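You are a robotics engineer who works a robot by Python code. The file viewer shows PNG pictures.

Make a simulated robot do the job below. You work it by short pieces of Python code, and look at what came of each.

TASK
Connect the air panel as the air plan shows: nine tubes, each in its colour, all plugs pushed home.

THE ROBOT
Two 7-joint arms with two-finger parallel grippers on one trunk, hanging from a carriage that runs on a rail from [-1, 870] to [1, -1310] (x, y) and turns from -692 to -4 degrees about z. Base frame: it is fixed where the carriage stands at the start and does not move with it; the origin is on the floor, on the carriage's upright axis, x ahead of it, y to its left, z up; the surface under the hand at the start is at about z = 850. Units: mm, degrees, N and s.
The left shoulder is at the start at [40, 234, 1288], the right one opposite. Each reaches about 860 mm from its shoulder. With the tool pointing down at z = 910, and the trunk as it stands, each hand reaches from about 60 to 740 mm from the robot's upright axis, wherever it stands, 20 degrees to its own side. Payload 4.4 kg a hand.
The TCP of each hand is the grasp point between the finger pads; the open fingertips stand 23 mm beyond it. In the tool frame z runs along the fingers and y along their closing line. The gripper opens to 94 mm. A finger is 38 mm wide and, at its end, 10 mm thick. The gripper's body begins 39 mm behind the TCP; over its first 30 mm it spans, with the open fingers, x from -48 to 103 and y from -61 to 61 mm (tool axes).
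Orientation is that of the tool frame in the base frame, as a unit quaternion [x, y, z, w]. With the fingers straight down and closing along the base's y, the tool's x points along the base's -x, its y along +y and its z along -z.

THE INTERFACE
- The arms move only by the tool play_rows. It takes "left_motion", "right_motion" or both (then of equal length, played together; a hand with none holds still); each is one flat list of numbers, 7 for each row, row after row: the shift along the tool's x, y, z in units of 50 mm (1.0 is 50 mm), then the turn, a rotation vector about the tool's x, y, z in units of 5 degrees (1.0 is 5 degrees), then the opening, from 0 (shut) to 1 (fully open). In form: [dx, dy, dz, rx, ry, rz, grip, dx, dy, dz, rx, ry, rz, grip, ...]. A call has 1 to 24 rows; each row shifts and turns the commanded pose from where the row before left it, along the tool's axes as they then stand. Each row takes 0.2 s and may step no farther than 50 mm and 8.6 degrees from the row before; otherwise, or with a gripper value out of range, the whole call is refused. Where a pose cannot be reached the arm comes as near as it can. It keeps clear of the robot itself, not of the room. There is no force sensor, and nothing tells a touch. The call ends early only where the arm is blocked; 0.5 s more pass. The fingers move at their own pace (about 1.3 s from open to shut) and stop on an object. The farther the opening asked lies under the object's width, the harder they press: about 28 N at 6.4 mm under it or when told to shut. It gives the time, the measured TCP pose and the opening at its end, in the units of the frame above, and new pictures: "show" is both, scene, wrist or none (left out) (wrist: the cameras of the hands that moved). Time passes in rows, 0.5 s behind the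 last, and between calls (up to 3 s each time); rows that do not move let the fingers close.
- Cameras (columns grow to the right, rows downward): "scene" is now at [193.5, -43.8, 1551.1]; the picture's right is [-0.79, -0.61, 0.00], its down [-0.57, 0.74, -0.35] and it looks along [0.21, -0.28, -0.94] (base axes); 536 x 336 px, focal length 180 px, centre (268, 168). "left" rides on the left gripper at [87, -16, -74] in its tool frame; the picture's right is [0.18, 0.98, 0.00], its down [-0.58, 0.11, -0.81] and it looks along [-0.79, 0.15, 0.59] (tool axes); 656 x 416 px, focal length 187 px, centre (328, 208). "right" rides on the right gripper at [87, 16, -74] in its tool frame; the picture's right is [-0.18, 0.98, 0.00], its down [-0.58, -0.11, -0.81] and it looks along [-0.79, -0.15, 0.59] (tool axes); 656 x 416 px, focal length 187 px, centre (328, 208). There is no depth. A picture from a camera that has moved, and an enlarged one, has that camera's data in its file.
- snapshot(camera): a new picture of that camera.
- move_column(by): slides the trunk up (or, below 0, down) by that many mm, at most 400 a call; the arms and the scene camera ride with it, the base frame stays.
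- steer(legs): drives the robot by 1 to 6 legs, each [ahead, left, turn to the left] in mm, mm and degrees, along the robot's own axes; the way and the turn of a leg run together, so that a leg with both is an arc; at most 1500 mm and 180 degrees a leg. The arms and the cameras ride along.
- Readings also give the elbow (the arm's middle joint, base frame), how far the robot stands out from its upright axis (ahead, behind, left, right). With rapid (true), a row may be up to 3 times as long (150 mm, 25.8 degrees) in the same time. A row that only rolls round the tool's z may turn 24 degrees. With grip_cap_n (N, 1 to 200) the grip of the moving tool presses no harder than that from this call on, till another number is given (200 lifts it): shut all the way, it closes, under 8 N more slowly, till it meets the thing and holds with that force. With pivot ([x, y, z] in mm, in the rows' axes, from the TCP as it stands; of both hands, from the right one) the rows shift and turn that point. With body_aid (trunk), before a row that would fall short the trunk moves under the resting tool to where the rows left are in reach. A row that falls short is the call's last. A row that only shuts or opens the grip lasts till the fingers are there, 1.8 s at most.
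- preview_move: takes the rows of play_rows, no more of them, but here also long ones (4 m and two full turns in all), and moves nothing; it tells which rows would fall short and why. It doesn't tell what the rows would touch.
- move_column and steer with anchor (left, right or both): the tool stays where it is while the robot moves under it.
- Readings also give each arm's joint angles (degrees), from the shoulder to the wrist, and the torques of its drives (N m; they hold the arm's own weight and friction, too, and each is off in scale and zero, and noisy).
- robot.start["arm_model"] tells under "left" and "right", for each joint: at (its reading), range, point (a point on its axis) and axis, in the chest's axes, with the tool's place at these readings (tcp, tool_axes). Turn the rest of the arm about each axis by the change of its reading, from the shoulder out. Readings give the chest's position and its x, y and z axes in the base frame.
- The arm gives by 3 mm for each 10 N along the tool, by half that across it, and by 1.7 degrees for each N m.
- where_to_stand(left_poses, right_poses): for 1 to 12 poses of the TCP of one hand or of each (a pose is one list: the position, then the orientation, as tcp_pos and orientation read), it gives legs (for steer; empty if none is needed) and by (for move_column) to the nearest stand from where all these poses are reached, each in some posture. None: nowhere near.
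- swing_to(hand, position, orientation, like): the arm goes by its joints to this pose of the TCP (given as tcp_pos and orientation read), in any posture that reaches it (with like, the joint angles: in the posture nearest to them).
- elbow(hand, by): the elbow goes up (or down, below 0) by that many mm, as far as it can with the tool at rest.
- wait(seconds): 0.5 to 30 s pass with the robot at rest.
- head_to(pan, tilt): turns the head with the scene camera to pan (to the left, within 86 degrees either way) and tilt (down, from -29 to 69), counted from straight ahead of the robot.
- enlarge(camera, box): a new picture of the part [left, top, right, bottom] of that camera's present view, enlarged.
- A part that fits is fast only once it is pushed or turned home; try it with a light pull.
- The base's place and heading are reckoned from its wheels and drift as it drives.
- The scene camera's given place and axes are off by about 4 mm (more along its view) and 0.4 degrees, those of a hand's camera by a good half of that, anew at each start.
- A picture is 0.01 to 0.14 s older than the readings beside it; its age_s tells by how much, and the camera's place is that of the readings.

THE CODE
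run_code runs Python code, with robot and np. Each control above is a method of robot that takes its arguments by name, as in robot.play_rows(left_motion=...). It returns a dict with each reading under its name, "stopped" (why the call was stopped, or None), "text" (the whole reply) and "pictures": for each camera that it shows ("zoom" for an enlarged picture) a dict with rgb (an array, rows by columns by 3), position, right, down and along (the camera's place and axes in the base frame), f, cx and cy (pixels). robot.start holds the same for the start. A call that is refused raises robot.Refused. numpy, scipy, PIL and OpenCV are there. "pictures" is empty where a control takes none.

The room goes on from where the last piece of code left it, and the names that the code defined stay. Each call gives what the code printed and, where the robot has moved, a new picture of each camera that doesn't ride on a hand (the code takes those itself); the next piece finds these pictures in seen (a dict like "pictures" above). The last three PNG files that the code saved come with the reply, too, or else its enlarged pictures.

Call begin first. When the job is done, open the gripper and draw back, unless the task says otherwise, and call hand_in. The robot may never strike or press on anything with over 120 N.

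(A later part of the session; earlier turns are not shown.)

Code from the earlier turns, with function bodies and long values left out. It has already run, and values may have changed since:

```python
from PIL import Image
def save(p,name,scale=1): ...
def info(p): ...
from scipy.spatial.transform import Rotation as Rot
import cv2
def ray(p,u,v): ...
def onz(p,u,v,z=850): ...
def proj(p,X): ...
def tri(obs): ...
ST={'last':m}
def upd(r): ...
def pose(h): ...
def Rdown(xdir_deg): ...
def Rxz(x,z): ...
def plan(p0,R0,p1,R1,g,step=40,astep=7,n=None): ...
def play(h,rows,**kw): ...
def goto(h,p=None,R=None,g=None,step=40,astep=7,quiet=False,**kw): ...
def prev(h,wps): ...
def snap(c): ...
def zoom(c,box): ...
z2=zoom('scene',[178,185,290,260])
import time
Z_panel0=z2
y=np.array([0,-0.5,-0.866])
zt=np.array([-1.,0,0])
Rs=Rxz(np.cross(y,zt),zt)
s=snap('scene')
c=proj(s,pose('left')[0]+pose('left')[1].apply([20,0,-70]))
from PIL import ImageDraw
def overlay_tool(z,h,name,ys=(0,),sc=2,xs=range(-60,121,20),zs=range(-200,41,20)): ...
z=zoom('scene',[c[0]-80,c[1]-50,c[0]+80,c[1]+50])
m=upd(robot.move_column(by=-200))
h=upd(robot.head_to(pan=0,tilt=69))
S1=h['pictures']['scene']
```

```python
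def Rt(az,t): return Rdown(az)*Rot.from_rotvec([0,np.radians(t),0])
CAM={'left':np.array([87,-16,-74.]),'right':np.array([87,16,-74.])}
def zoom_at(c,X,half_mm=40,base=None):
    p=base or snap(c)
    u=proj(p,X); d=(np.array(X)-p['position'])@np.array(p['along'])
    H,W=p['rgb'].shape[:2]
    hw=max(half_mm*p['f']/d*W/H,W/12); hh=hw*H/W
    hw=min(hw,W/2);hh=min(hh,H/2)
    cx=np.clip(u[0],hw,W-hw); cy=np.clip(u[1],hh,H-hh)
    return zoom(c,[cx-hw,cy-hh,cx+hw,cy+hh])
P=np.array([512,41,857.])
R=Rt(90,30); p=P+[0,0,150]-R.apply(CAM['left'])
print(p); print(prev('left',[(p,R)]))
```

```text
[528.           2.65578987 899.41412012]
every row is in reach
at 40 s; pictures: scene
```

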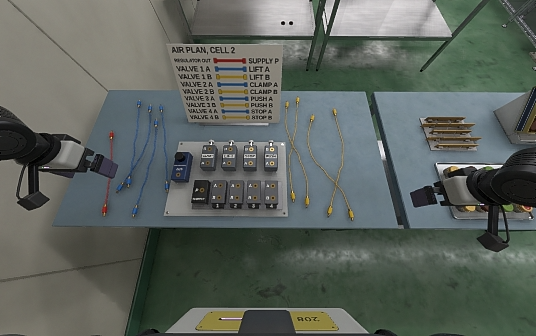

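```python
p=p+[0,0,25]
r=goto('left',p+[0,0,100],R); r=goto('left',p,R)
a=snap('left'); save(a,'l.png',2)
A1=zoom_at('left',P,30,a); save(A1,'z1.png',2)
r=goto('left',p+[-110,0,20],R)
A2=zoom_at('left',P,30); save(A2,'z2.png',2)
```

```text
left at [ 526.9    2.2 1024. ] err [-1.1 -0.5 -0.4] ang 0.23 gap 93.8 J [70.3, 81.1, -87.6, 99.6, 93.7, -102.2, 18.8] elb [601.2, 225.7, 1256.3]
left at [528.9   3.1 923. ] err [ 0.9  0.4 -1.4] ang 0.16 gap 93.8 J [60.8, 75.1, -90.9, 91.5, 90.2, -90.0, 16.2] elb [588.6, 198.8, 1224.8]
left at [416.9   2.2 943.5] err [-1.1 -0.5 -0.9] ang 0.23 gap 93.8 J [62.8, 70.5, -90.6, 105.7, 91.2, -91.9, 34.8] elb [577.6, 170.6, 1216.9]
at 43 s; pictures: scene, l.png, z1.png, z2.png
```

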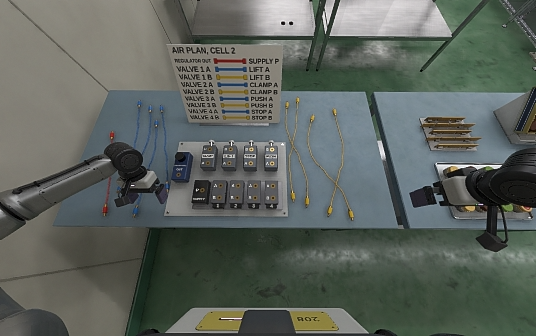

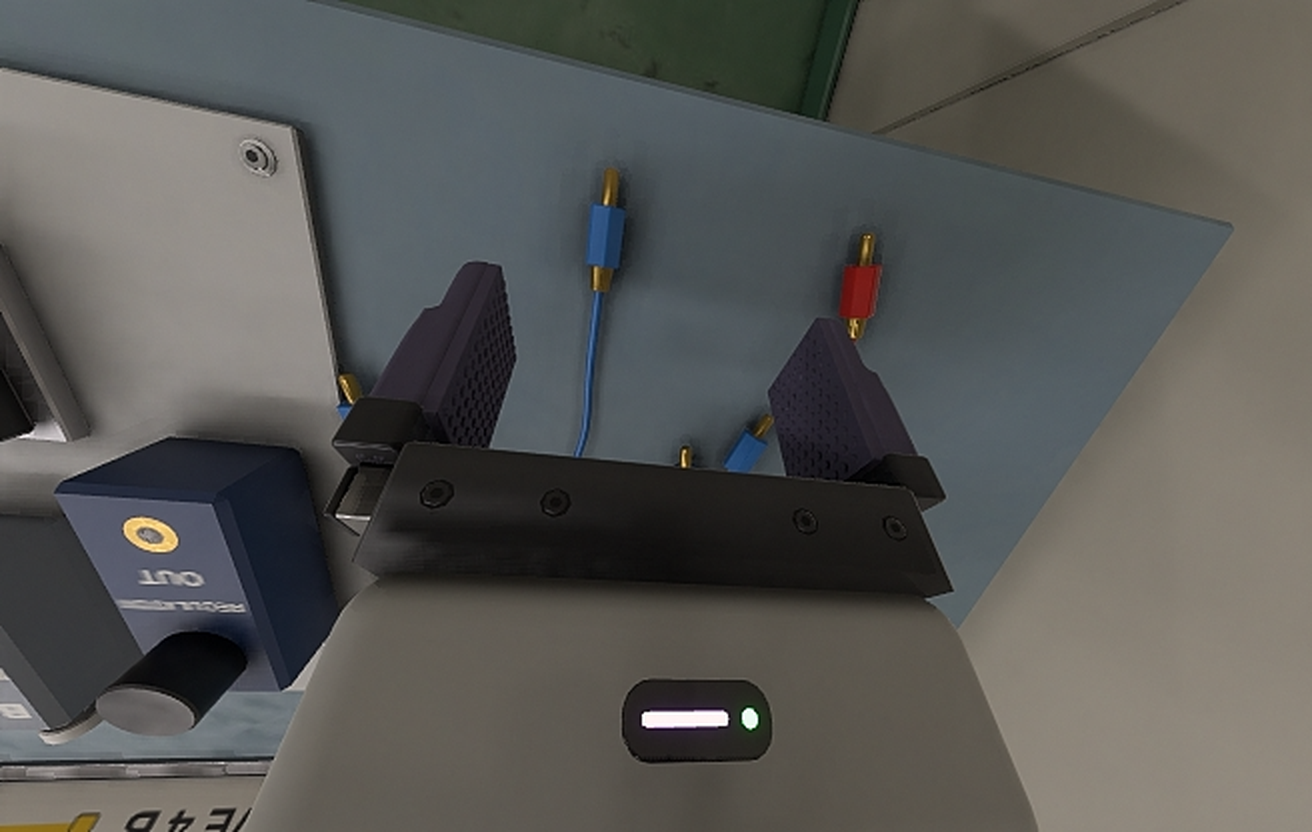

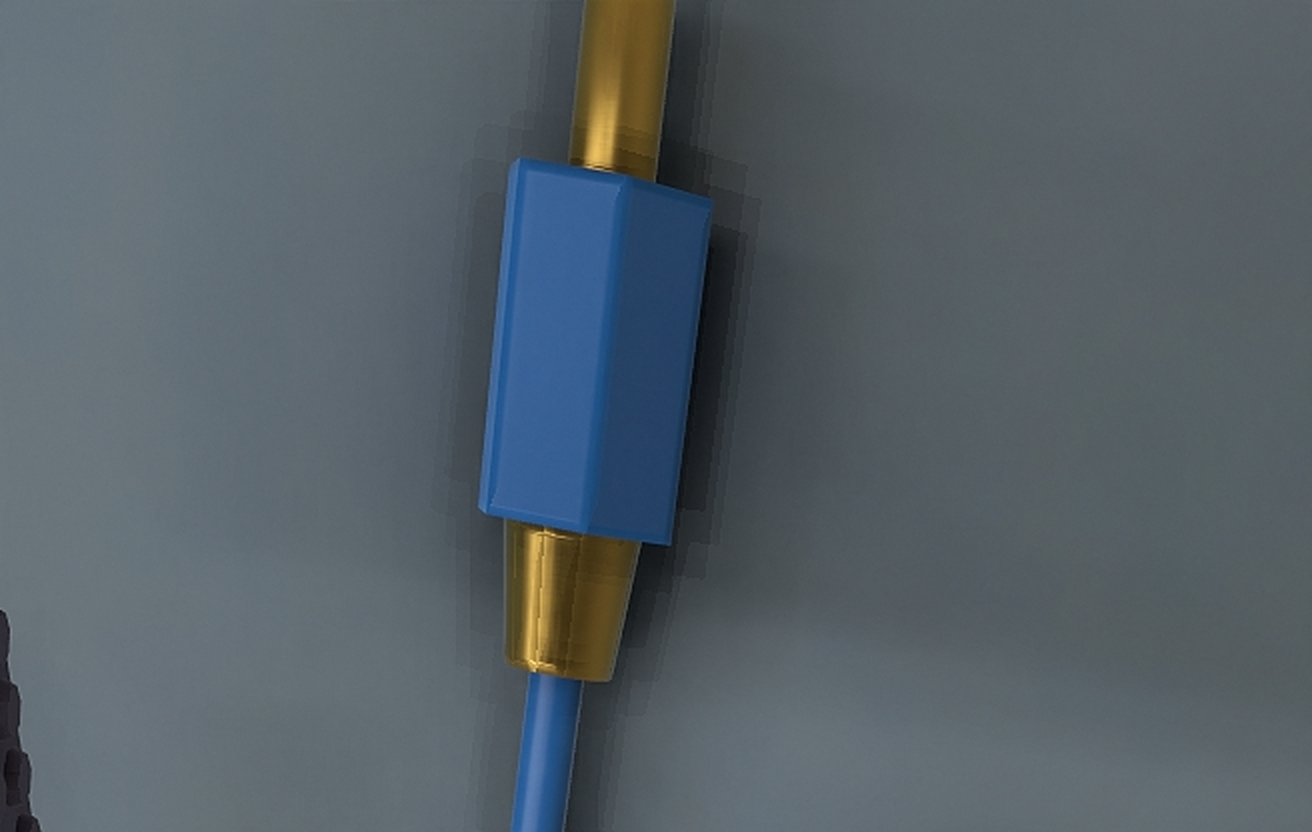

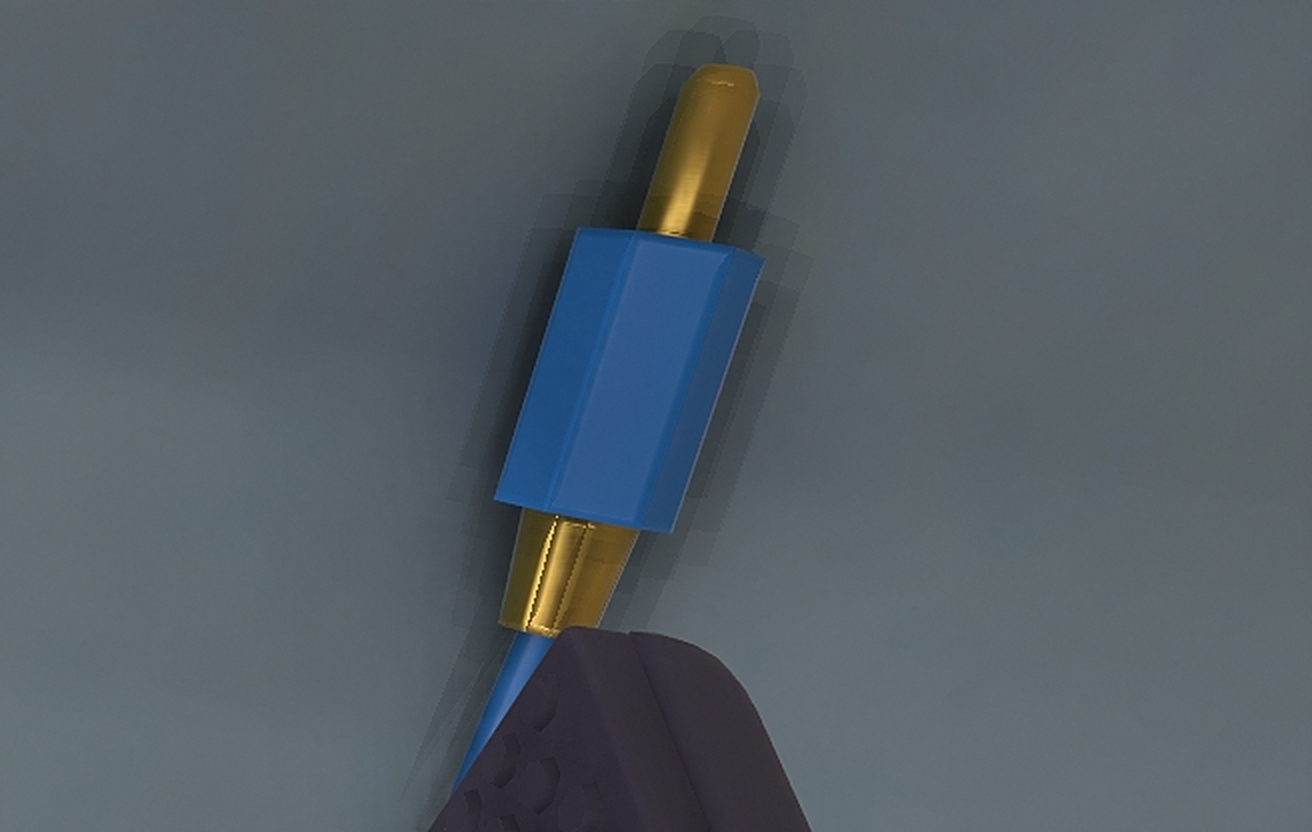

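```python
def t2(*obs): return tri([(p,u/2,v/2) for p,u,v in obs])
print('body front top edge',t2((A1,626,178),(A2,635,234)), t2((A1,626,178),(A2,730,250)))
print('body rear',t2((A1,587,530),(A2,550,510)), t2((A1,587,530),(A2,636,526)))
print('collar end',t2((A1,556,672),(A2,538,628)))
for n,(u,v) in dict(tip=(727,70),bf=(672,245),br=(584,517),ce=(540,625)).items(): print(n,onz(A2,u/2,v/2,857).round(1))
for n,(a_,b_) in dict(nose=((573,130),(661,135)),body=((498,335),(693,355)),collar_big=((505,522),(641,540)),collar_small=((507,660),(613,675)),tube=((520,750),(574,754))).items():
    print(n,np.linalg.norm(onz(A1,a_[0]/2,a_[1]/2,857)-onz(A1,b_[0]/2,b_[1]/2,857)).round(1))
r=goto('left',[417,2,1080],R)
save(snap('left'),'l.png',2)
```

```text
body front top edge (array([508.04373089,  55.64113031, 851.66499629]), [0.62, 0.62]) (array([508.47881459,  54.50975688, 866.4687444 ]), [0.5, 0.5])
body rear (array([507.83442896,  32.29005527, 852.07259763]), [0.33, 0.33]) (array([508.26513641,  32.8253885 , 866.16414418]), [0.46, 0.46])
collar end (array([506.81151483,  22.54653994, 858.258958  ]), [0.22, 0.22])
tip [508.7  67.6 857. ]
bf [508.7  54.3 857. ]
br [508.5  32.  857. ]
ce [507.6  22.5 857. ]
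nose 6.0
body 13.7
collar_big 9.9
collar_small 7.9
tube 4.1
left at [ 417.5    1.3 1079.6] err [ 0.5 -0.7 -0.4] ang 0.16 gap 93.8 J [72.9, 76.1, -82.2, 114.3, 101.4, -107.3, 39.6] elb [591.5, 193.8, 1259.3]
at 45 s; pictures: scene, l.png
```

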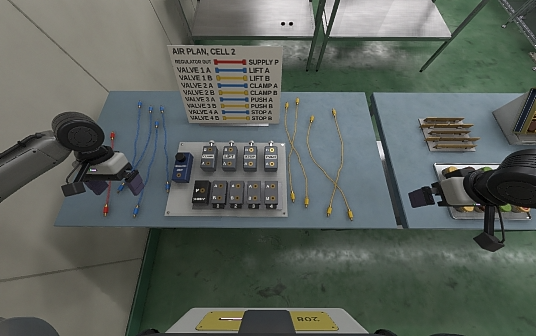

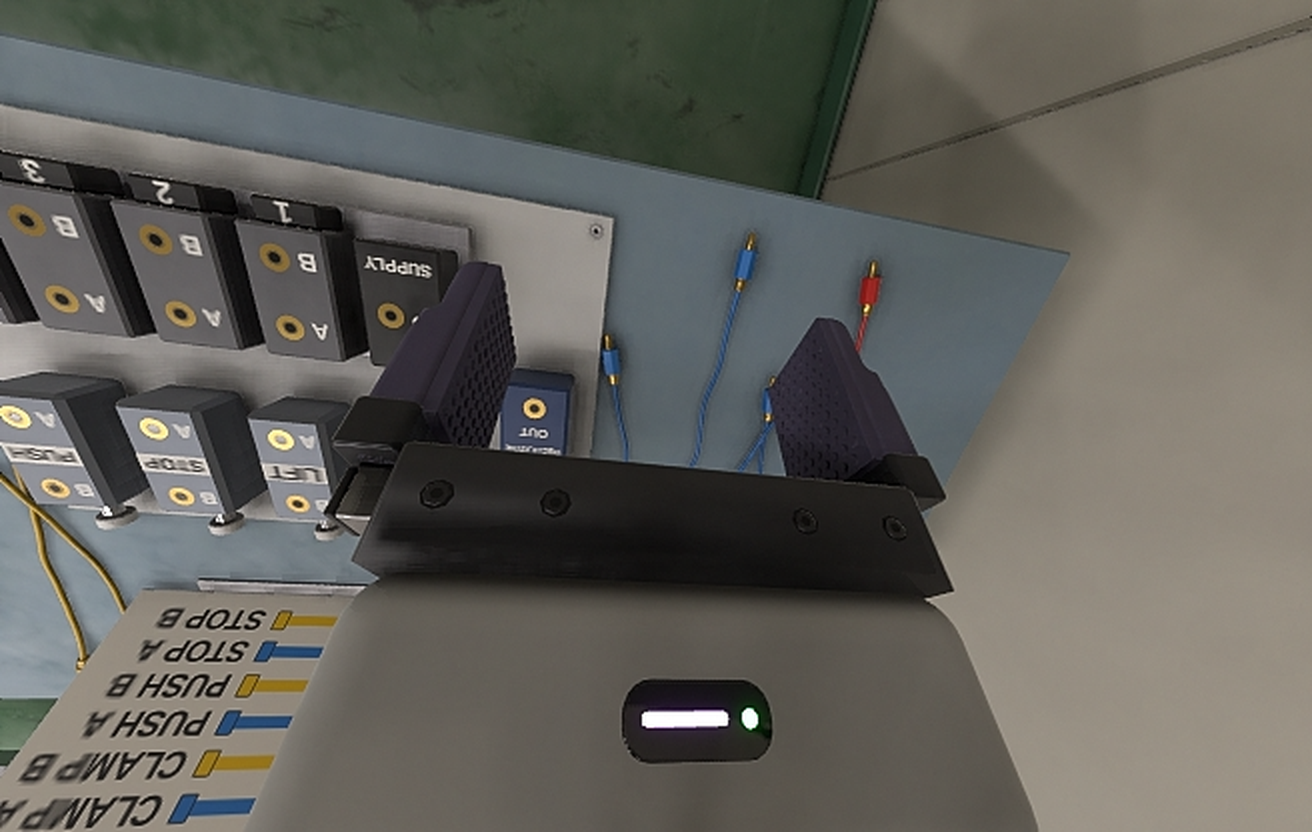

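```python
names=['OUT','P','1A','1B','2A','2B','3A','3B','4A','4B','CA','CB','LA','LB','SA','SB','PA','PB']
px0=dict(zip(names,[(187,307),(358,426),(492,391),(482,485),(620,392),(613,486),(747,393),(744,487),(875,394),(875,488),(402,216),(418,108),(558,217),(568,109),(713,218),(718,110),(868,219),(868,111)]))
lp=snap('left')
pl={'OUT':(534,408),'P':(391,315),'2A':(290,327),'2B':(274,257),'3A':(180,313),'3B':(155,240),'4A':(62,299),'4B':(25,220),'LA':(281,439),'SA':(154,428),'SB':(181,496),'PB':(54,488)}
pl={'OUT':(534,408),'P':(391,315),'1A':(290,327),'1B':(274,257),'2A':(180,313),'2B':(155,240),'3A':(62,299),'3B':(25,220),'LA':(281,439),'SA':(154,428),'SB':(181,496),'PB':(54,488)}
for k,v in pl.items(): print(k,t2((Z_panel0,*px0[k]),(lp,*v)))
```

```text
OUT (array([347.52768572, -91.43766951, 897.6665251 ]), [1.95, 1.95])
P (array([247.49245136, -30.67539767, 899.9960011 ]), [2.34, 2.34])
1A (array([180.92240879, -48.23093622, 900.77085113]), [2.16, 2.16])
1B (array([180.9875107 ,  -2.61532561, 901.16870971]), [2.25, 2.25])
2A (array([115.06976562, -48.04665764, 900.71057626]), [2.14, 2.14])
2B (array([115.3921193 ,  -2.69345069, 901.35375477]), [1.96, 1.96])
3A (array([ 49.7597057, -48.1314967, 900.9205441]), [1.8, 1.8])
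3B (array([ 49.8538928 ,  -2.34131512, 901.66716215]), [2.08, 2.08])
LA (array([ 155.27981413, -140.35138258,  899.35157938]), [1.92, 1.92])
SA (array([  71.00421087, -139.88735963,  900.02581399]), [1.96, 1.96])
SB (array([  70.75153069, -201.85249753,  900.33729429]), [1.82, 1.82])
PB (array([ -13.4691603 , -201.29273555,  901.13119331]), [1.82, 1.82])
at 45 s; pictures: none, as the robot has not moved
```

```python
PORT={k:onz(Z_panel0,v[0]/2,v[1]/2,900.5)+[2,0,0] for k,v in px0.items()}
r=goto('left',[150,-60,1080],Rt(90,30)); r=goto('left',[150,-60,1000],Rt(90,30))
a=snap('left'); save(a,'l.png',2)
z=zoom_at('left',PORT['1B'],15,a); save(z,'z1.png')
z=zoom_at('left',PORT['3B'],15,a); save(z,'z2.png')
print(z['position'],z['right'],z['down'],z['along'],z['f'],z['cx'],z['cy'])
```

```text
left at [ 151.2  -60.5 1081.4] err [ 1.2 -0.5  1.4] ang 0.23 gap 93.8 J [76.2, 38.2, -82.4, 108.4, 108.0, -102.5, 73.0] elb [441.7, 5.3, 1213.7]
left at [149.6 -58.  999.8] err [-0.4  2.  -0.2] ang 0.23 gap 93.8 J [69.1, 37.4, -85.8, 104.9, 99.5, -97.5, 68.4] elb [440.0, 14.1, 1171.1]
[ 134.9  -21.6 1108.7] [0.982  0.1648 0.0929] [ 0.1136 -0.9065  0.4066] [ 0.1512 -0.3887 -0.9088] 1117.7 972.1 926.6
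at 48 s; pictures: scene, l.png, z1.png, z2.png
```

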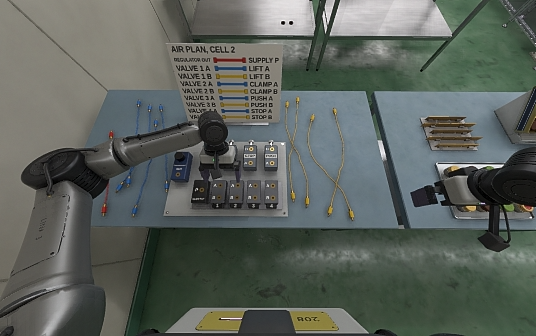

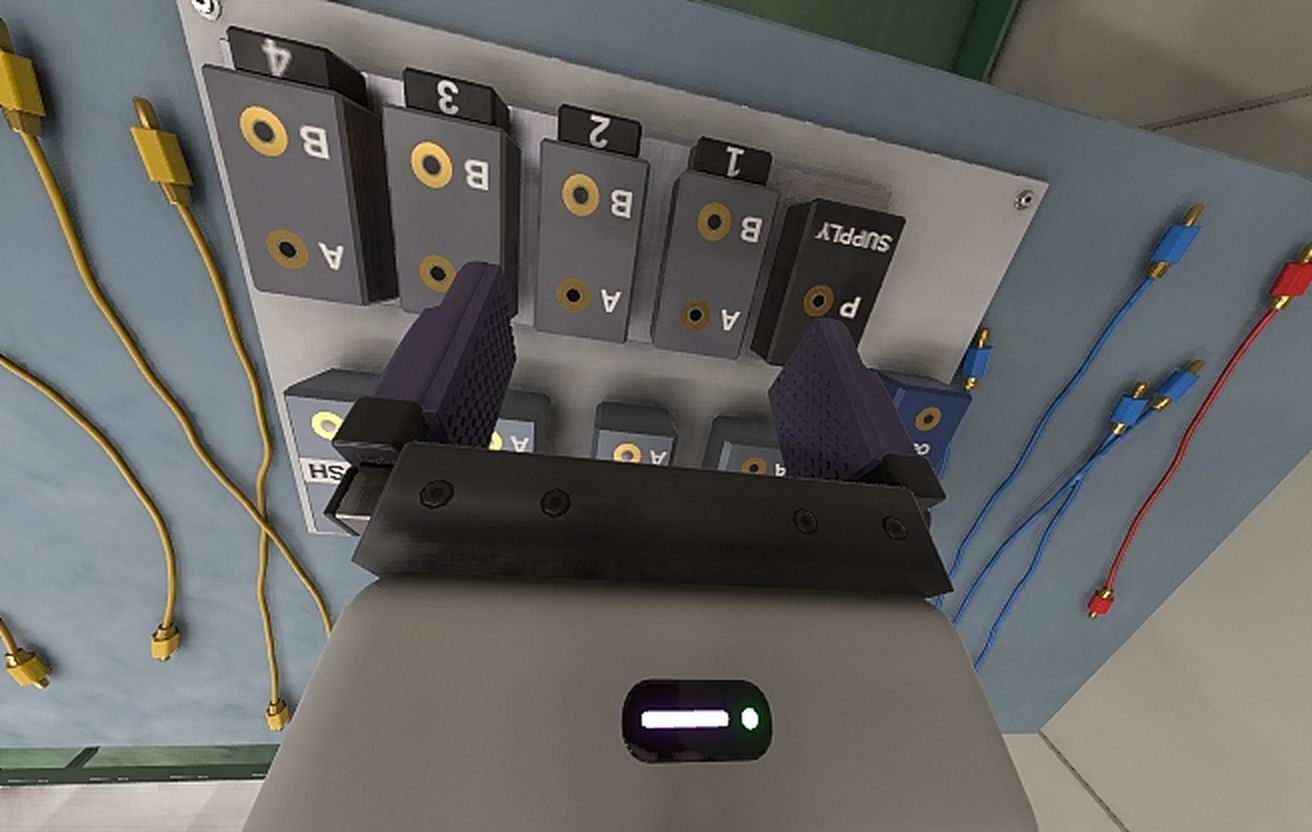

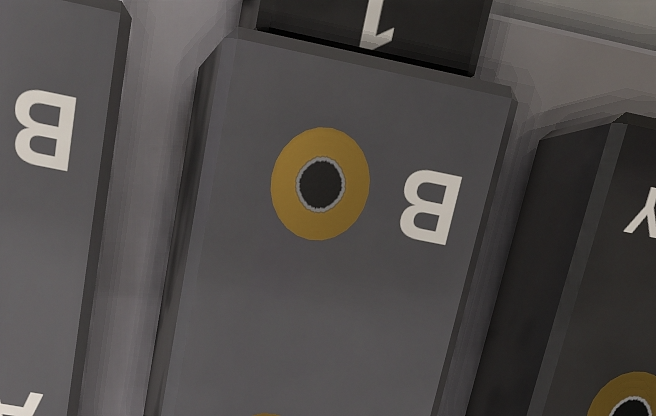

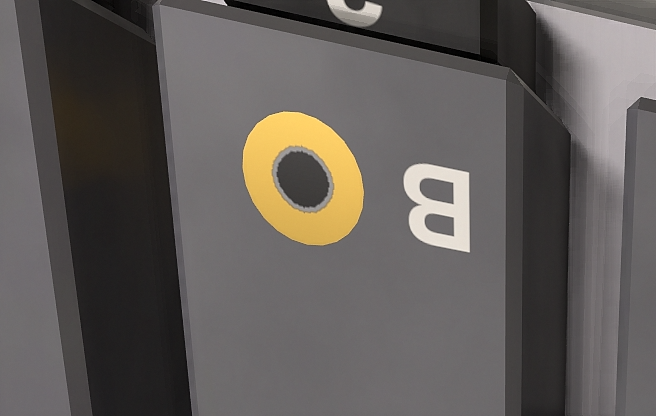

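```python
def rectify(p,C,half=14,res=0.1,ex=(1,0,0),ey=(0,1,0),halfy=None):
    halfy=halfy or half
    gx=np.arange(-half,half+1e-6,res); gy=np.arange(-halfy,halfy+1e-6,res)
    X,Y=np.meshgrid(gx,gy)
    Pts=np.array(C)+X[...,None]*np.array(ex,float)+Y[...,None]*np.array(ey,float)
    uv=proj(p,Pts.reshape(-1,3)).reshape(*X.shape,2).astype(np.float32)-0.5
    return cv2.remap(np.ascontiguousarray(p['rgb']).astype(np.uint8),uv[...,0],uv[...,1],cv2.INTER_LINEAR),gx,gy
def ring(p,C):
    im,gx,gy=rectify(p,C,16)
    f=im.astype(float); sc=(f[...,0]+f[...,1])/2-f[...,2]
    th=max(18,np.percentile(sc,90)*0.5)
    mk=(sc>th).astype(np.uint8)
    cs,_=cv2.findContours(mk,cv2.RETR_EXTERNAL,cv2.CHAIN_APPROX_NONE)
    if not cs: return None
    c=max(cs,key=cv2.contourArea)
    if len(c)<50: return None
    (x,y),(a,b),an=cv2.fitEllipse(c)
    ar=cv2.contourArea(c)
    if not(155<a<190 and 155<b<190 and abs(a-b)<8 and abs(ar/(np.pi*a*b/4)-1)<0.01): return None
    rr=np.hypot(c[:,0,0]-x,c[:,0,1]-y)
    if rr.std()>2.0: return None
    return np.array(C)+[gx[0]+x*0.1,gy[0]+y*0.1,0],(a+b)/20
OBS=[]
def collect(cam,keys=None):
    a=snap(cam); H,W=a['rgb'].shape[:2]; got=[]
    for k in keys or names:
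        u=proj(a,PORT[k])
        if (PORT[k]-a['position'])@np.array(a['along'])<20 or not(12<u[0]<W-12 and 12<u[1]<H-12): continue
        if cam!='scene' and u[1]>235 and 130<u[0]<520: continue
        z=zoom_at(cam,PORT[k],18,a)
        g=ring(z,PORT[k])
        if g is None: continue
        uv=proj(z,g[0]); 
        OBS.append(dict(cam=cam,k=k,xy=np.array([(uv[0]-z['cx'])/z['f'],(uv[1]-z['cy'])/z['f']]),pos=np.array(z['position']),M=np.c_[z['right'],z['down'],z['along']],d=g[1],tcp=pose(cam) if cam!='scene' else None))
        got.append(k)
    print(cam,got)
t0=time.time()
collect('left'); print(time.time()-t0)
for p,R in [([60,-150,1010],Rt(90,25)),([250,-150,1010],Rt(90,25)),([300,-40,1010],Rt(90,0)),([200,-100,1020],Rt(140,20)),([200,-100,1020],Rt(180,20))]:
    print(prev('left',[(p,R)])); goto('left',p,R); collect('left')
```

```text
left ['OUT', 'P', '1A', '1B', '2A', '2B', '3B', '4A', '4B']
8.537824153900146
every row is in reach
left at [  60.3 -150.6 1008.9] err [ 0.3 -0.6 -1.1] ang 0.51 gap 93.8 J [73.2, 19.4, -85.3, 81.6, 97.0, -98.7, 62.7] elb [331.1, -38.9, 1181.8]
left ['OUT', 'P', '1A', '2A', '3A', 'CA', 'SA', 'SB']
every row is in reach
left at [ 248.2 -147.8 1009.5] err [-1.8  2.2 -0.5] ang 0.53 gap 93.8 J [73.7, 42.6, -85.6, 90.1, 96.3, -99.9, 47.9] elb [465.5, 25.2, 1199.5]
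left ['OUT', '1A', 'CA', 'CB', 'SA', 'SB', 'PA', 'PB']
every row is in reach
left at [ 300.2  -41.8 1011.5] err [ 0.2 -1.8  1.5] ang 0.23 gap 93.8 J [68.2, 66.5, -84.7, 126.8, 74.1, -83.4, 60.7] elb [567.2, 143.5, 1218.3]
left ['OUT', 'P', '1A', '2A', 'CA', 'CB', 'SA', 'SB', 'PA', 'PB']
every row is in reach
left at [ 200.8 -100.3 1019.4] err [ 0.8 -0.3 -0.6] ang 0.16 gap 93.8 J [67.7, 49.9, -79.3, 109.2, 93.7, -82.6, 106.4] elb [504.2, 61.1, 1186.4]
left ['OUT', 'P', '1A', '1B', '2A', 'CA', 'CB', 'LA', 'SA', 'SB']
every row is in reach
left at [ 199.1  -99.4 1022.3] err [-0.9  0.6  2.3] ang 0.42 gap 93.8 J [64.8, 54.5, -77.8, 116.6, 83.2, -71.4, 148.9] elb [523.1, 85.5, 1189.9]
left ['P', '1A', '1B', '2A', '2B', 'CA', 'LA', 'LB']
at 56 s; pictures: scene, 146_zoom.png, 147_zoom.png, 148_zoom.png
```

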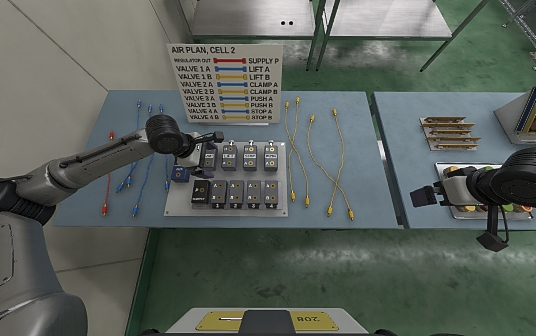

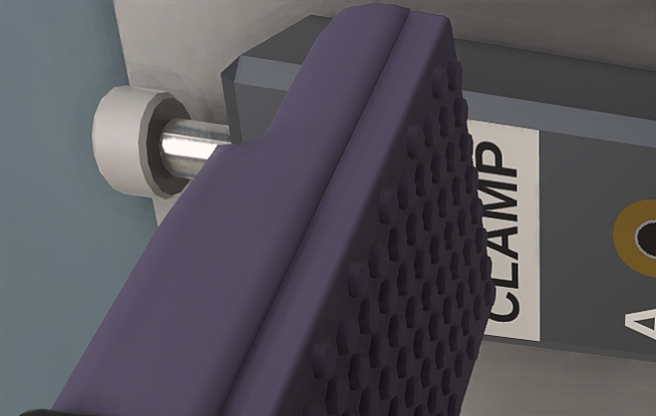

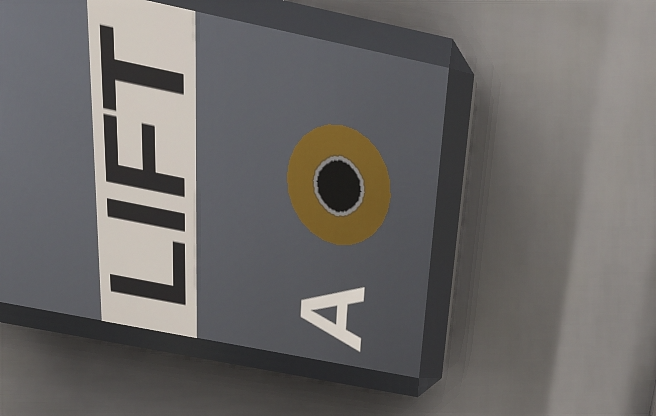

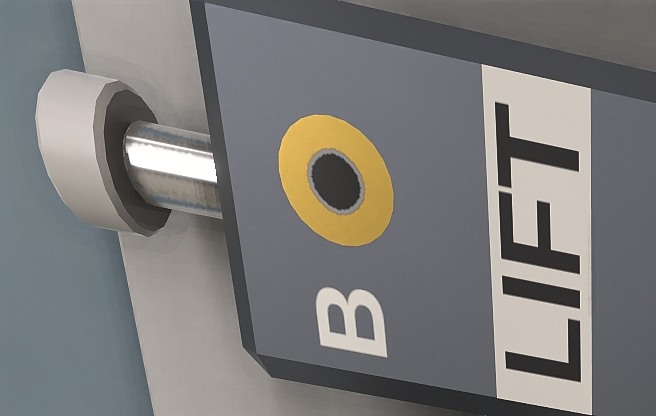

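```python
for p,R in [([80,-60,1020],Rt(180,20)),([60,-40,1020],Rt(100,20)),([250,-40,1020],Rt(40,20))]:
    t=prev('left',[(p,R)]); print(t)
    if 'every row' in t: goto('left',p,R); collect('left')
goto('left',[450,0,1120],Rt(90,0))
collect('scene')
for p,R in [([-100,-40,1100],Rt(90,20)),([40,-60,1010],Rt(90,25)),([150,-150,1010],Rt(80,25)),([60,-100,1020],Rt(40,20)),([100,-80,1020],Rt(0,20)),([0,-120,1020],Rt(120,10))]:
    t=prev('right',[(p,R)]); print(t)
    if 'every row' in t: goto('right',p,R); collect('right')
save(snap('right'),'r.png')
```

```text
every row is in reach
left at [  80.2  -57.4 1018.4] err [ 0.2  2.6 -1.6] ang 0.53 gap 93.8 J [65.1, 39.6, -80.9, 121.8, 74.1, -74.0, 168.9] elb [451.9, 25.9, 1156.2]
left ['1A', '1B', '2A', '2B', '3A', '3B', '4A', '4B', 'SA', 'SB']
every row is in reach
left at [  61.8  -41.8 1020.8] err [ 1.8 -1.8  0.8] ang 0.4 gap 93.8 J [72.2, 28.7, -87.3, 110.8, 93.3, -89.2, 91.4] elb [388.6, -17.1, 1182.1]
left ['OUT', 'P', '1B', '2A', '2B', '3A', '3B', '4A', '4B', 'LA', 'SA']
every row is in reach
left at [ 247.8  -40.2 1020.1] err [-2.2 -0.2  0.1] ang 0.31 gap 93.8 J [76.9, 49.8, -94.2, 120.9, 82.9, -101.2, 22.1] elb [503.0, 50.1, 1221.9]
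left ['OUT', 'P', '1A', 'CA']
left at [4.5130e+02 7.0000e-01 1.1214e+03] err [1.3 0.7 1.4] ang 0.33 gap 93.8 J [80.5, 91.1, -80.8, 125.9, 89.9, -89.8, 34.9] elb [610.4, 288.7, 1283.4]
scene ['OUT', 'P', '1A', '1B', '2A', '2B', '3A', '3B', '4A', '4B', 'CA', 'CB', 'LA', 'LB', 'SA', 'SB', 'PA', 'PB']
every row is in reach
right at [-100.2  -39.7 1101.3] err [-0.2  0.3  1.3] ang 0.45 gap 94.0 J [86.5, 34.2, -91.5, 116.2, 105.6, -91.1, 82.2] elb [-416.8, -22.6, 1266.4]
right ['P', '1A', '1B', '2A', '2B', '3A', '3B', '4A', '4B', 'CA', 'CB', 'LA', 'LB', 'PA', 'PB']
every row is in reach
right at [  41.3  -60.3 1011.4] err [ 1.3 -0.3  1.4] ang 0.36 gap 94.0 J [77.8, 11.3, -95.2, 92.5, 102.3, -86.5, 80.6] elb [-274.5, -58.4, 1201.1]
right ['P', '1A', '1B', '2A', '2B', '3A', '3B', '4A', '4B', 'CA', 'SA', 'PA']
every row is in reach
right at [ 150.4 -150.9 1009. ] err [ 0.4 -0.9 -1. ] ang 0.54 gap 94.0 J [76.9, -10.2, -91.6, 51.9, 103.6, -90.5, 71.5] elb [-135.4, -46.5, 1203.5]
right ['1A', '2A', '3A', '3B', '4A', '4B', 'CA', 'LA', 'LB', 'SA', 'SB', 'PA']
every row is in reach
right at [  60.   -98.4 1019.1] err [ 0.   1.6 -0.9] ang 0.46 gap 94.0 J [79.4, 14.9, -95.1, 95.4, 94.3, -70.1, 128.5] elb [-296.9, -55.7, 1215.1]
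right ['2A', '2B', '3A', '3B', '4A', '4B', 'LA', 'LB', 'SA', 'PA', 'PB']
every row is in reach
right at [ 100.3  -80.7 1019.5] err [ 0.3 -0.7 -0.5] ang 0.3 gap 94.0 J [56.2, 9.1, -70.0, 102.1, 61.3, -88.5, 172.3] elb [-261.8, -12.1, 1088.1]
right ['1A', '1B', '2A', '2B', '3A', '3B', '4A', '4B', 'LA', 'LB', 'SA', 'PA']
every row is in reach
right at [ 7.0000e-01 -1.1920e+02  1.0203e+03] err [0.7 0.8 0.3] ang 0.56 gap 94.0 J [70.7, 14.8, -82.1, 94.2, 79.0, -100.3, 49.0] elb [-300.7, -44.0, 1165.5]
right ['OUT', 'P', '1A', '1B', '2A', '2B', '3A', '4A', 'CA', 'SA', 'SB', 'PA', 'PB']
at 80 s; pictures: scene, r.png
```

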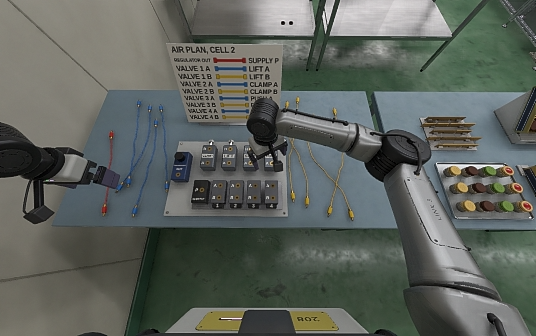

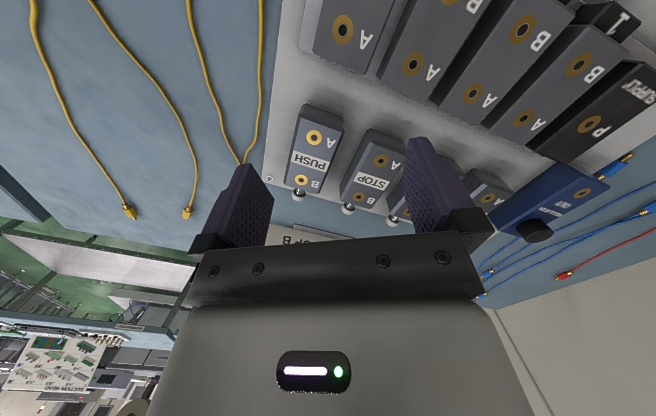

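```python
np.set_printoptions(suppress=True,precision=3,linewidth=160)
from scipy.optimize import least_squares
cams=['left','right','scene']
def orth(M):
    u,_,vt=np.linalg.svd(M); return u@vt
views={}
for o in OBS: 
    o['v']=views.setdefault((o['cam'],tuple(o['pos'])),len(views)); o['M']=orth(o['M'])
def fit(perview):
    nv=len(views)
    def res(x,raw=False):
        Pp=x[:54].reshape(18,3); C=x[54:72].reshape(3,6); V=x[72:].reshape(-1,6) if perview else np.zeros((nv,6))
        out=[]
        for o in OBS:
            c=C[cams.index(o['cam'])]+V[o['v']]
            d=o['M'].T@(Pp[names.index(o['k'])]-o['pos'])-c[:3]
            d=d-np.cross(np.radians(c[3:]),d)
            out+=list((d[:2]/d[2]-o['xy'])*d[2])
        if raw: return np.array(out).reshape(-1,2)
        out=np.array(out)/(0.1 if perview else 0.4)
        return np.r_[out,(C/np.array([[2.5]*3+[.25]*3]*2+[[4]*3+[.4]*3])).ravel(),(V/np.array([.3]*3+[.1]*3)).ravel() if perview else []]
    x0=np.r_[np.array([PORT[k] for k in names]).ravel(),np.zeros(18),np.zeros(6*nv if perview else 0)]
    s=least_squares(res,x0,loss='soft_l1'); return s.x,res(s.x,True)
x,e=fit(False); print(x[54:72].reshape(3,6)); print('rms',np.sqrt((e**2).mean()))
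x,e=fit(True); print(x[54:72].reshape(3,6)); print('rms',np.sqrt((e**2).mean())); print(x[72:].reshape(-1,6))
for k,p in zip(names,x[:54].reshape(18,3)): print(k,p)
```

```text
[[ 0.246 -1.877  4.473 -0.158 -0.281  0.084]
 [-0.139 -3.609  4.265  0.04  -0.308  0.218]
 [-0.439  2.342 -3.868 -0.084  0.073  0.144]]
rms 0.554489339759437
[[-0.504 -1.027  4.437 -0.009 -0.108  0.058]
 [-0.25  -3.12   4.212  0.067 -0.151  0.052]
 [ 0.013  4.24  -3.623  0.114  0.01   0.016]]
rms 0.01694923752596872
[[-0.026 -0.852  0.563  0.027  0.046  0.044]
 [-0.122 -0.348 -1.114  0.19  -0.041 -0.06 ]
 [-0.041  0.038  0.063  0.005  0.137  0.01 ]
 [ 0.118  0.009  0.125 -0.084 -0.105  0.053]
 [-0.039  0.463  0.336 -0.109  0.005  0.005]
 [ 0.183 -0.186  0.029  0.014  0.047  0.021]
 [ 0.53   0.018 -0.057  0.021 -0.012  0.05 ]
 [-0.226  0.66  -0.59  -0.024 -0.064 -0.053]
 [-0.152  0.067 -0.05   0.006 -0.01  -0.077]
 [ 0.     0.016 -0.015  0.007  0.001  0.001]
 [ 0.237  0.017  0.256 -0.055 -0.082  0.101]
 [-0.291  0.429 -0.05  -0.056 -0.023 -0.018]
 [ 0.061 -0.169  0.078  0.054  0.029  0.008]
 [ 0.327 -0.112  0.248  0.032  0.077  0.015]
 [-0.125 -0.311 -0.565  0.229 -0.054 -0.061]
 [-0.167  0.219 -0.126 -0.079  0.025 -0.017]]
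OUT [348.25  -90.516 896.348]
P [247.887 -30.278 896.14 ]
1A [180.824 -48.101 896.034]
1B [180.96   -2.098 895.989]
2A [114.822 -47.944 895.936]
2B [114.938  -1.932 895.894]
3A [ 48.812 -47.783 895.788]
3B [ 48.92   -1.766 895.773]
4A [-17.187 -47.611 895.673]
4B [-17.085  -1.591 895.647]
CA [ 240.612 -140.263  896.193]
CB [ 240.464 -202.269  896.212]
LA [ 155.601 -140.06   896.081]
LB [ 155.445 -202.075  896.068]
SA [  70.599 -139.857  895.88 ]
SB [  70.438 -201.836  895.898]
PA [ -14.432 -139.669  895.716]
PB [ -14.563 -201.648  895.754]
at 80 s; pictures: none, as the robot has not moved
```

```python
PORT={k:p.copy() for k,p in zip(names,x[:54].reshape(18,3))}
CAL={c:x[54:72].reshape(3,6)[i].copy() for i,c in enumerate(cams)}
AM=robot.start['arm_model']
def fk(h,q):
    m=AM[h]; Rm=np.eye(3); t=np.zeros(3); pts=[]
    for i in range(7):
        a=np.array(m['axis'][i]); a/=np.linalg.norm(a); pt=np.array(m['point'][i])
        pts.append(Rm@pt+t)
        Ri=Rot.from_rotvec(a*np.radians(q[i]-m['at'][i])).as_matrix()
        t=t+Rm@(pt-Ri@pt); Rm=Rm@Ri
    C=np.array(ST['last']['chest axes']).T; c=np.array(ST['last']['chest position'])
    return C@(Rm@np.array(m['tcp'])+t)+c, Rot.from_matrix(orth(C@Rm@np.array(m['tool_axes']).T)), np.array([C@p+c for p in pts])
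for hh in ('left','right'):
    f=fk(hh,ST['last'][hh+'_joint angles']); print(f[0],pose(hh)[0],np.degrees((f[1].inv()*pose(hh)[1]).magnitude()))
def ik(h,p,R,q0,w=0.02):
    rg=np.array(AM[h]['range'])
    def res(q):
        f=fk(h,q); return np.r_[f[0]-p,np.degrees((f[1].inv()*R).as_rotvec())*5,w*(q-q0)]
    s=least_squares(res,np.clip(q0,rg[:,0]+1,rg[:,1]-1),bounds=(rg[:,0],rg[:,1]))
    return s.x.round(1),round(float(np.linalg.norm(s.fun[:6])),2)
print(ik('right',np.array([-250,0,1200]),Rt(-30,35),np.array([80,45,-85,115,-75,60,0.])))
print(ik('left',np.array([400,0,1200]),Rt(-120,20),np.array([80,70,-80,120,-85,80,0.])))
```

```text
[ 451.256    0.3   1122.437] [ 451.3    1.4 1122. ] 0.12993053515033795
[   0.381 -119.079 1020.489] [   0.7 -119.2 1020.3] 0.08819477036598451
(array([ 88. ,  82.6, -76.9, 143.8, -82.5,  61.7,   2.3]), 0.0)
(array([ 86.8,  95.1, -73.5, 134.6, -83.8,  79.5,  10.1]), 0.0)
at 80 s; pictures: none, as the robot has not moved
```

```python
def rep(h):
    r=ST['last']; print(h,r[h+'_tcp_pos'],r[h+'_orientation'],'J',r[h+'_joint angles'],'elb',r[h+'_elbow'],'gap',r[h+'_finger_gap'],'stop',r['stopped'])
def swing(h,p,R,like=None):
    kw=dict(hand=h,position=[float(v) for v in p],orientation=[float(v) for v in R.as_quat()])
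    if like is not None: kw['like']=[float(v) for v in like]
    try: upd(robot.swing_to(**kw)); rep(h); return True
    except robot.Refused as e: print('refused',e); return False
goto('right',[-100,-60,1150],Rt(90,10)); goto('right',[-300,-60,1200],Rt(60,20))
q,_=ik('right',np.array([-280,-80,1200]),Rt(-30,35),np.array([80,45,-85,115,-75,60,0.])); print(q)
swing('right',[-280,-80,1200],Rt(-30,35),q)
goto('left',[400,-60,1200],Rt(90,0))
q,_=ik('left',np.array([380,-80,1200]),Rt(-130,30),np.array([80,70,-80,120,-85,80,0.])); print(q)
swing('left',[380,-80,1200],Rt(-130,30),q)
```

```text
right at [-101.5  -60.5 1151.2] err [-1.5 -0.5  1.2] ang 0.35 gap 94.0 J [83.8, 33.8, -78.3, 117.7, 99.2, -101.0, 85.4] elb [-415.0, -21.9, 1254.8]
right at [-300.4  -60.5 1198.7] err [-0.4 -0.5 -1.3] ang 0.34 gap 94.0 J [84.9, 64.0, -72.6, 114.9, 114.3, -104.8, 86.2] elb [-555.4, 115.4, 1275.2]
[ 87.1  77.5 -77.9 128.1 -79.1  63.1  -9.8]
right [-279.5, -81.5, 1200.9] [0.922, -0.246, 0.289, 0.078] J [86.8, 77.1, -77.4, 127.9, -79.3, 63.4, -9.6] elb [-592.2, 189.7, 1286.2] gap 94.0 stop None
left at [ 401.9  -61.9 1198. ] err [ 1.9 -1.9 -2. ] ang 0.3 gap 93.8 J [96.0, 76.8, -83.2, 118.6, 97.2, -100.6, 42.5] elb [592.7, 193.1, 1298.6]
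[ 84.9  85.9 -74.1 124.  -83.3  69.2  -1.9]
left [380.1, -80.0, 1199.9] [-0.408, 0.875, -0.109, -0.235] J [93.4, 85.9, -82.2, 123.8, -82.4, 69.2, -1.9] elb [606.6, 254.1, 1284.7] gap 93.8 stop None
at 95 s; pictures: scene
```

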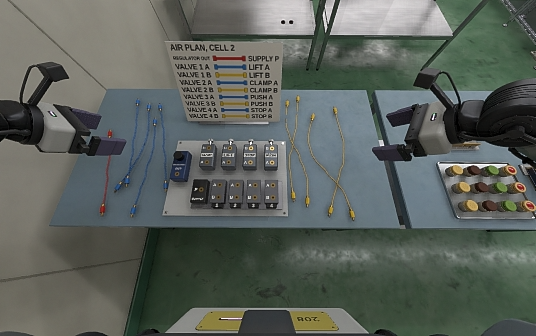

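```python
m=upd(robot.steer(legs=[[90,0,0]])); print(m['text'])
OBS0=OBS; OBS=[]
def trygo(h,p,R,**kw):
    t=prev(h,[(p,R)])
    if 'every row' not in t: print('NOT REACHABLE',h,p,t); return False
    r=goto(h,p,R,**kw); return not r['stopped']
collect('scene')
for p,R in [([0,-60,1100],Rt(-20,35)),([60,-80,1000],Rt(-20,35)),([200,-80,1020],Rt(-20,55)),([0,-80,1020],Rt(-10,-15)),([120,-100,1020],Rt(-80,25)),([100,-100,1020],Rt(40,20))]:
    if trygo('right',p,R): collect('right')
trygo('right',[-200,-60,1150],Rt(-20,35))
save(snap('right'),'r.png')
```

```text
clock: 96.5
left_tcp_pos: [378.2, -170.6, 1200.3]
left_orientation: [-0.409, 0.875, -0.108, -0.235]
left_finger_gap: 93.8
left_joint angles: [93.4, 85.9, -82.2, 123.8, -82.4, 69.1, -1.8]
left_joint torques: [8.58, -1.09, 10.33, -2.59, 0.0, -0.56, -0.03]
left_elbow: [605.8, 161.8, 1285.6]
right_tcp_pos: [-280.8, -168.8, 1199.8]
right_orientation: [0.921, -0.248, 0.29, 0.077]
right_finger_gap: 94.0
right_joint angles: [87.4, 76.9, -76.6, 127.7, -78.4, 64.4, -9.3]
right_joint torques: [12.27, 0.05, 6.94, 0.15, 0.15, -0.65, 0.1]
right_elbow: [-593.0, 101.2, 1278.0]
trunk travel left (down, up): [-414.0, 356.0]
robot x, y, heading: [-0.4, 258.3, -90.1]
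stands out: [493.0, 94.0, 676.0, 665.0]
chest position: [-1.4, 257.9, 1276.5]
chest axes: [[0.0029, -1.0, -0.0003], [1.0, 0.0029, -0.0002], [0.0002, -0.0003, 1.0]]
head pan, tilt: [0.0, 68.8]
scene ['OUT', 'P', '1A', '1B', '2A', '2B', '3A', '3B', '4A', '4B', 'CA', 'CB', 'LA', 'LB', 'SA', 'SB', 'PA', 'PB']
right at [  -0.8  -60.2 1099.7] err [-0.8 -0.2 -0.3] ang 0.32 gap 94.0 J [76.0, 31.5, -88.0, 141.8, -124.6, 69.6, 42.7] elb [-401.8, -110.2, 1206.1]
right ['1A', '1B', '2A', '2B', '3A', '3B', '4A', '4B', 'LA', 'SA', 'SB', 'PA', 'PB']
right at [  60.9  -80.2 1000.4] err [ 0.9 -0.2  0.4] ang 0.34 gap 94.0 J [65.2, 22.6, -95.2, 126.9, -138.4, 63.8, 39.4] elb [-348.9, -107.8, 1134.0]
right ['P', '1A', '1B', '2A', '3A', '3B', 'LA', 'SA', 'SB', 'PB']
right at [ 199.6  -81.9 1019. ] err [-0.4 -1.9 -1. ] ang 0.11 gap 94.0 J [57.5, 6.3, -91.6, 114.1, -158.0, 55.0, 45.4] elb [-245.1, -100.0, 1079.9]
right ['OUT', 'P', '1A', 'CA', 'CB']
right at [   1.1  -79.  1020.7] err [1.1 1.  0.7] ang 0.42 gap 94.0 J [81.5, 11.1, -100.4, 116.5, -95.9, 96.3, 27.2] elb [-275.5, -151.8, 1222.9]
right ['3B', '4A', '4B', 'PA', 'PB']
right at [ 120.2  -98.9 1020.4] err [0.2 1.1 0.4] ang 0.35 gap 94.0 J [73.2, -0.4, -97.1, 113.1, -132.6, 96.7, 103.0] elb [-202.6, -138.5, 1171.7]
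right ['OUT', '1A', '1B', '2A', '2B', '3A', '3B', 'CA', 'CB', 'LA', 'LB', 'SA', 'SB', 'PA', 'PB']
right at [ 100.1 -100.5 1019.4] err [ 0.1 -0.5 -0.6] ang 0.47 gap 94.0 J [85.4, 9.0, -103.6, 106.4, -86.8, 60.4, -35.4] elb [-264.4, -158.5, 1245.0]
right ['1A', '2A', '2B', '3A', '3B', 'CA', 'CB', 'LA', 'SA', 'SB', 'PA']
NOT REACHABLE right [-200, -60, 1150] right hand would fall short: row 1 (row 1: joint 4 at its end (1 is at the shoulder); short by 83.0 mm and 16.0 degrees; the last pose is in reach with the trunk moved by -150.0 mm; with body_aid the robot looks for a place from which the rows are in reach)
at 110 s; pictures: scene, r.png
```

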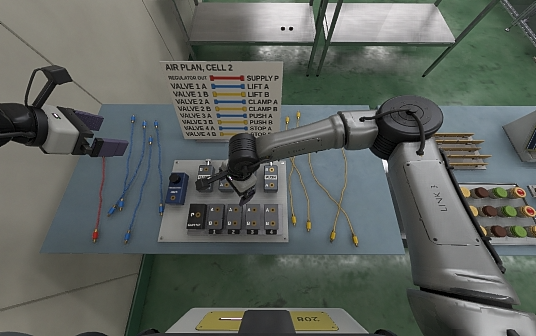

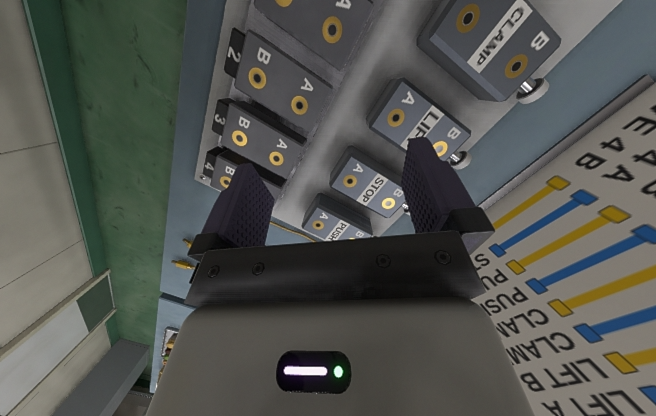

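```python
trygo('right',[-50,-120,1120],Rt(20,10)); trygo('right',[-300,-170,1150],Rt(-20,20))
for p,R in [([250,-120,1080],Rt(-160,20)),([120,-80,1000],Rt(-160,35)),([20,-80,1020],Rt(-160,55)),([200,-80,1020],Rt(-170,-15)),([120,-100,1020],Rt(-100,25)),([150,-100,1020],Rt(140,20))]:
    if trygo('left',p,R): collect('left')
trygo('left',[300,-130,1100],Rt(-160,10));trygo('left',[500,-120,1100],Rt(-120,0))
save(snap('left'),'l.png')
```

```text
right at [ -51.4 -118.7 1121.4] err [-1.4  1.3  1.4] ang 0.14 gap 94.0 J [100.8, 30.6, -102.6, 125.3, -83.4, 69.5, -17.2] elb [-399.7, -118.3, 1340.3]
right at [-297.7 -172.9 1148.1] err [ 2.3 -2.9 -1.9] ang 0.26 gap 94.0 J [103.0, 72.7, -101.9, 123.7, -79.4, 69.4, -20.9] elb [-581.5, 77.4, 1310.3]
left at [ 248.2 -117.3 1080.2] err [-1.8  2.7  0.2] ang 0.21 gap 93.8 J [83.2, 71.1, -92.7, 135.0, -95.8, 65.2, -6.6] elb [580.1, 70.9, 1266.3]
left ['OUT', 'P', '1A', '1B', '2A', '2B', '3B', 'CA', 'CB', 'LA']
left at [121.1 -81.  999.4] err [ 1.1 -1.  -0.6] ang 0.52 gap 93.8 J [64.7, 55.5, -95.1, 138.4, -129.8, 50.7, 19.1] elb [525.6, 5.5, 1180.5]
left ['2A', '3A', '3B', '4A', '4B', 'LB', 'SA', 'SB']
left at [  19.6  -80.2 1019.9] err [-0.4 -0.2 -0.1] ang 0.46 gap 93.8 J [53.3, 43.7, -87.5, 136.9, -151.4, 43.0, 32.6] elb [473.0, -17.2, 1110.1]
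left ['4A', '4B', 'CB', 'PA']
left at [ 201.   -79.9 1020.5] err [1.  0.1 0.5] ang 0.16 gap 93.8 J [84.2, 45.0, -105.0, 134.4, -103.5, 94.3, 11.3] elb [476.9, -64.5, 1247.2]
left ['OUT', 'P', '1A', '1B', 'CA', 'CB']
left at [ 120.2 -100.7 1019.6] err [ 0.2 -0.7 -0.4] ang 0.46 gap 93.8 J [68.9, 40.9, -94.7, 140.9, -139.3, 90.9, 89.7] elb [455.5, -64.5, 1173.2]
left ['OUT', '1A', '2A', '2B', '3A', '3B', 'CA', 'CB', 'LA', 'LB', 'SA', 'SB', 'PA', 'PB']
left at [ 151.   -99.1 1021. ] err [1.  0.9 1. ] ang 0.56 gap 93.8 J [86.6, 48.7, -107.9, 126.6, -87.6, 62.5, -56.1] elb [497.7, -48.2, 1266.2]
left ['1A', '1B', '2A', '2B', 'CA', 'LA', 'SA', 'SB', 'PB']
left at [ 299.4 -130.7 1099.1] err [-0.6 -0.7 -0.9] ang 0.32 gap 93.8 J [96.0, 72.2, -103.8, 130.3, -91.5, 73.1, -12.5] elb [581.3, 76.5, 1300.7]
left at [ 499.2 -119.5 1100.4] err [-0.8  0.5  0.4] ang 0.16 gap 93.8 J [94.2, 90.0, -98.5, 115.2, -91.7, 86.1, -4.9] elb [611.2, 187.5, 1284.2]
at 132 s; pictures: scene, l.png
```

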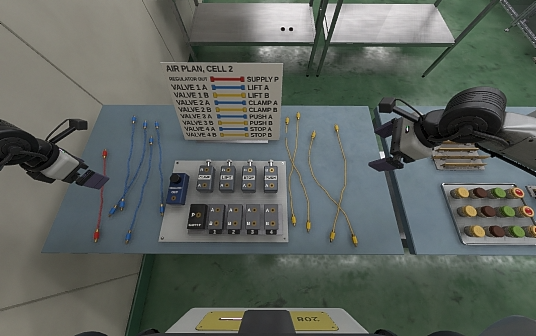

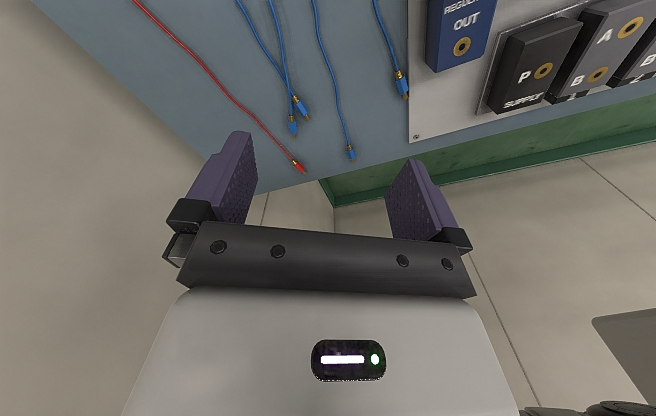

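```python
OBS1=OBS
ALL=[dict(o,set=0) for o in OBS0]+[dict(o,set=1) for o in OBS1]
views={}
for o in ALL:
    o['v']=views.setdefault((o['cam'],tuple(o['pos'])),len(views)); o['M']=orth(o['M'])
nv=len(views)
ki=np.array([names.index(o['k']) for o in ALL]); ci=np.array([cams.index(o['cam']) for o in ALL]); vi=np.array([o['v'] for o in ALL]); si=np.array([o['set'] for o in ALL])
Ms=np.array([o['M'] for o in ALL]); ps=np.array([o['pos'] for o in ALL]); xys=np.array([o['xy'] for o in ALL])
def res(x,raw=False):
    Pp=x[:54].reshape(18,3); C=x[54:72].reshape(3,6); T=x[72:76]; V=x[76:].reshape(-1,6)
    X=Pp[ki].copy(); X0=X+T[:3]+np.cross([0,0,np.radians(T[3])],X); X=np.where(si[:,None]==0,X0,X)
    c=C[ci]+V[vi]
    d=np.einsum('nji,nj->ni',Ms,X-ps)-c[:,:3]; d=d-np.cross(np.radians(c[:,3:]),d)
    out=(d[:,:2]/d[:,2:]-xys)*d[:,2:]
    if raw: return out
    return np.r_[out.ravel()/0.05,(C/np.array([[3]*3+[.25]*3]*2+[[5]*3+[.4]*3])).ravel(),(V/np.array([.3]*3+[.1]*3)).ravel(),T[2]/0.3]
s_=least_squares(res,np.r_[np.array([PORT[k] for k in names]).ravel(),np.zeros(22+6*nv)]); x=s_.x
print(x[54:72].reshape(3,6),x[72:76],np.sqrt((res(x,True)**2).mean())); print(x[76:].reshape(-1,6).std(0))
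cov=np.linalg.inv(s_.jac.T@s_.jac); print(np.sqrt(np.diag(cov))[54:76])
for k,p in zip(names,x[:54].reshape(18,3)): print(k,p)
```

```text
[[-0.008 -0.822  3.888  0.035 -0.104 -0.006]
 [-0.381 -3.205  3.159  0.077 -0.172 -0.05 ]
 [ 0.255  4.094 -5.423  0.122  0.052 -0.036]] [ 0.45  -0.327  0.     0.005] 0.018861217459595982
[0.563 0.494 0.481 0.079 0.077 0.067]
[0.111 0.172 0.236 0.031 0.033 0.041 0.12  0.172 0.238 0.033 0.037 0.042 0.371 0.424 0.476 0.077 0.075 0.078 0.159 0.168 0.111 0.035]
OUT [348.307 -89.805 896.212]
P [247.657 -29.489 896.172]
1A [180.482 -47.382 896.128]
1B [180.575  -1.284 896.107]
2A [114.335 -47.259 896.091]
2B [114.424  -1.16  896.07 ]
3A [ 48.184 -47.135 896.027]
3B [ 48.274  -1.031 896.018]
4A [-17.947 -47.005 895.991]
4B [-17.871  -0.893 895.975]
CA [ 240.455 -139.708  896.185]
CB [ 240.334 -201.842  896.213]
LA [ 155.263 -139.553  896.133]
LB [ 155.126 -201.688  896.169]
SA [  70.073 -139.39   896.091]
SB [  69.945 -201.523  896.093]
PA [ -15.11  -139.241  896.047]
PB [ -15.23  -201.352  896.059]
at 132 s; pictures: none, as the robot has not moved
```

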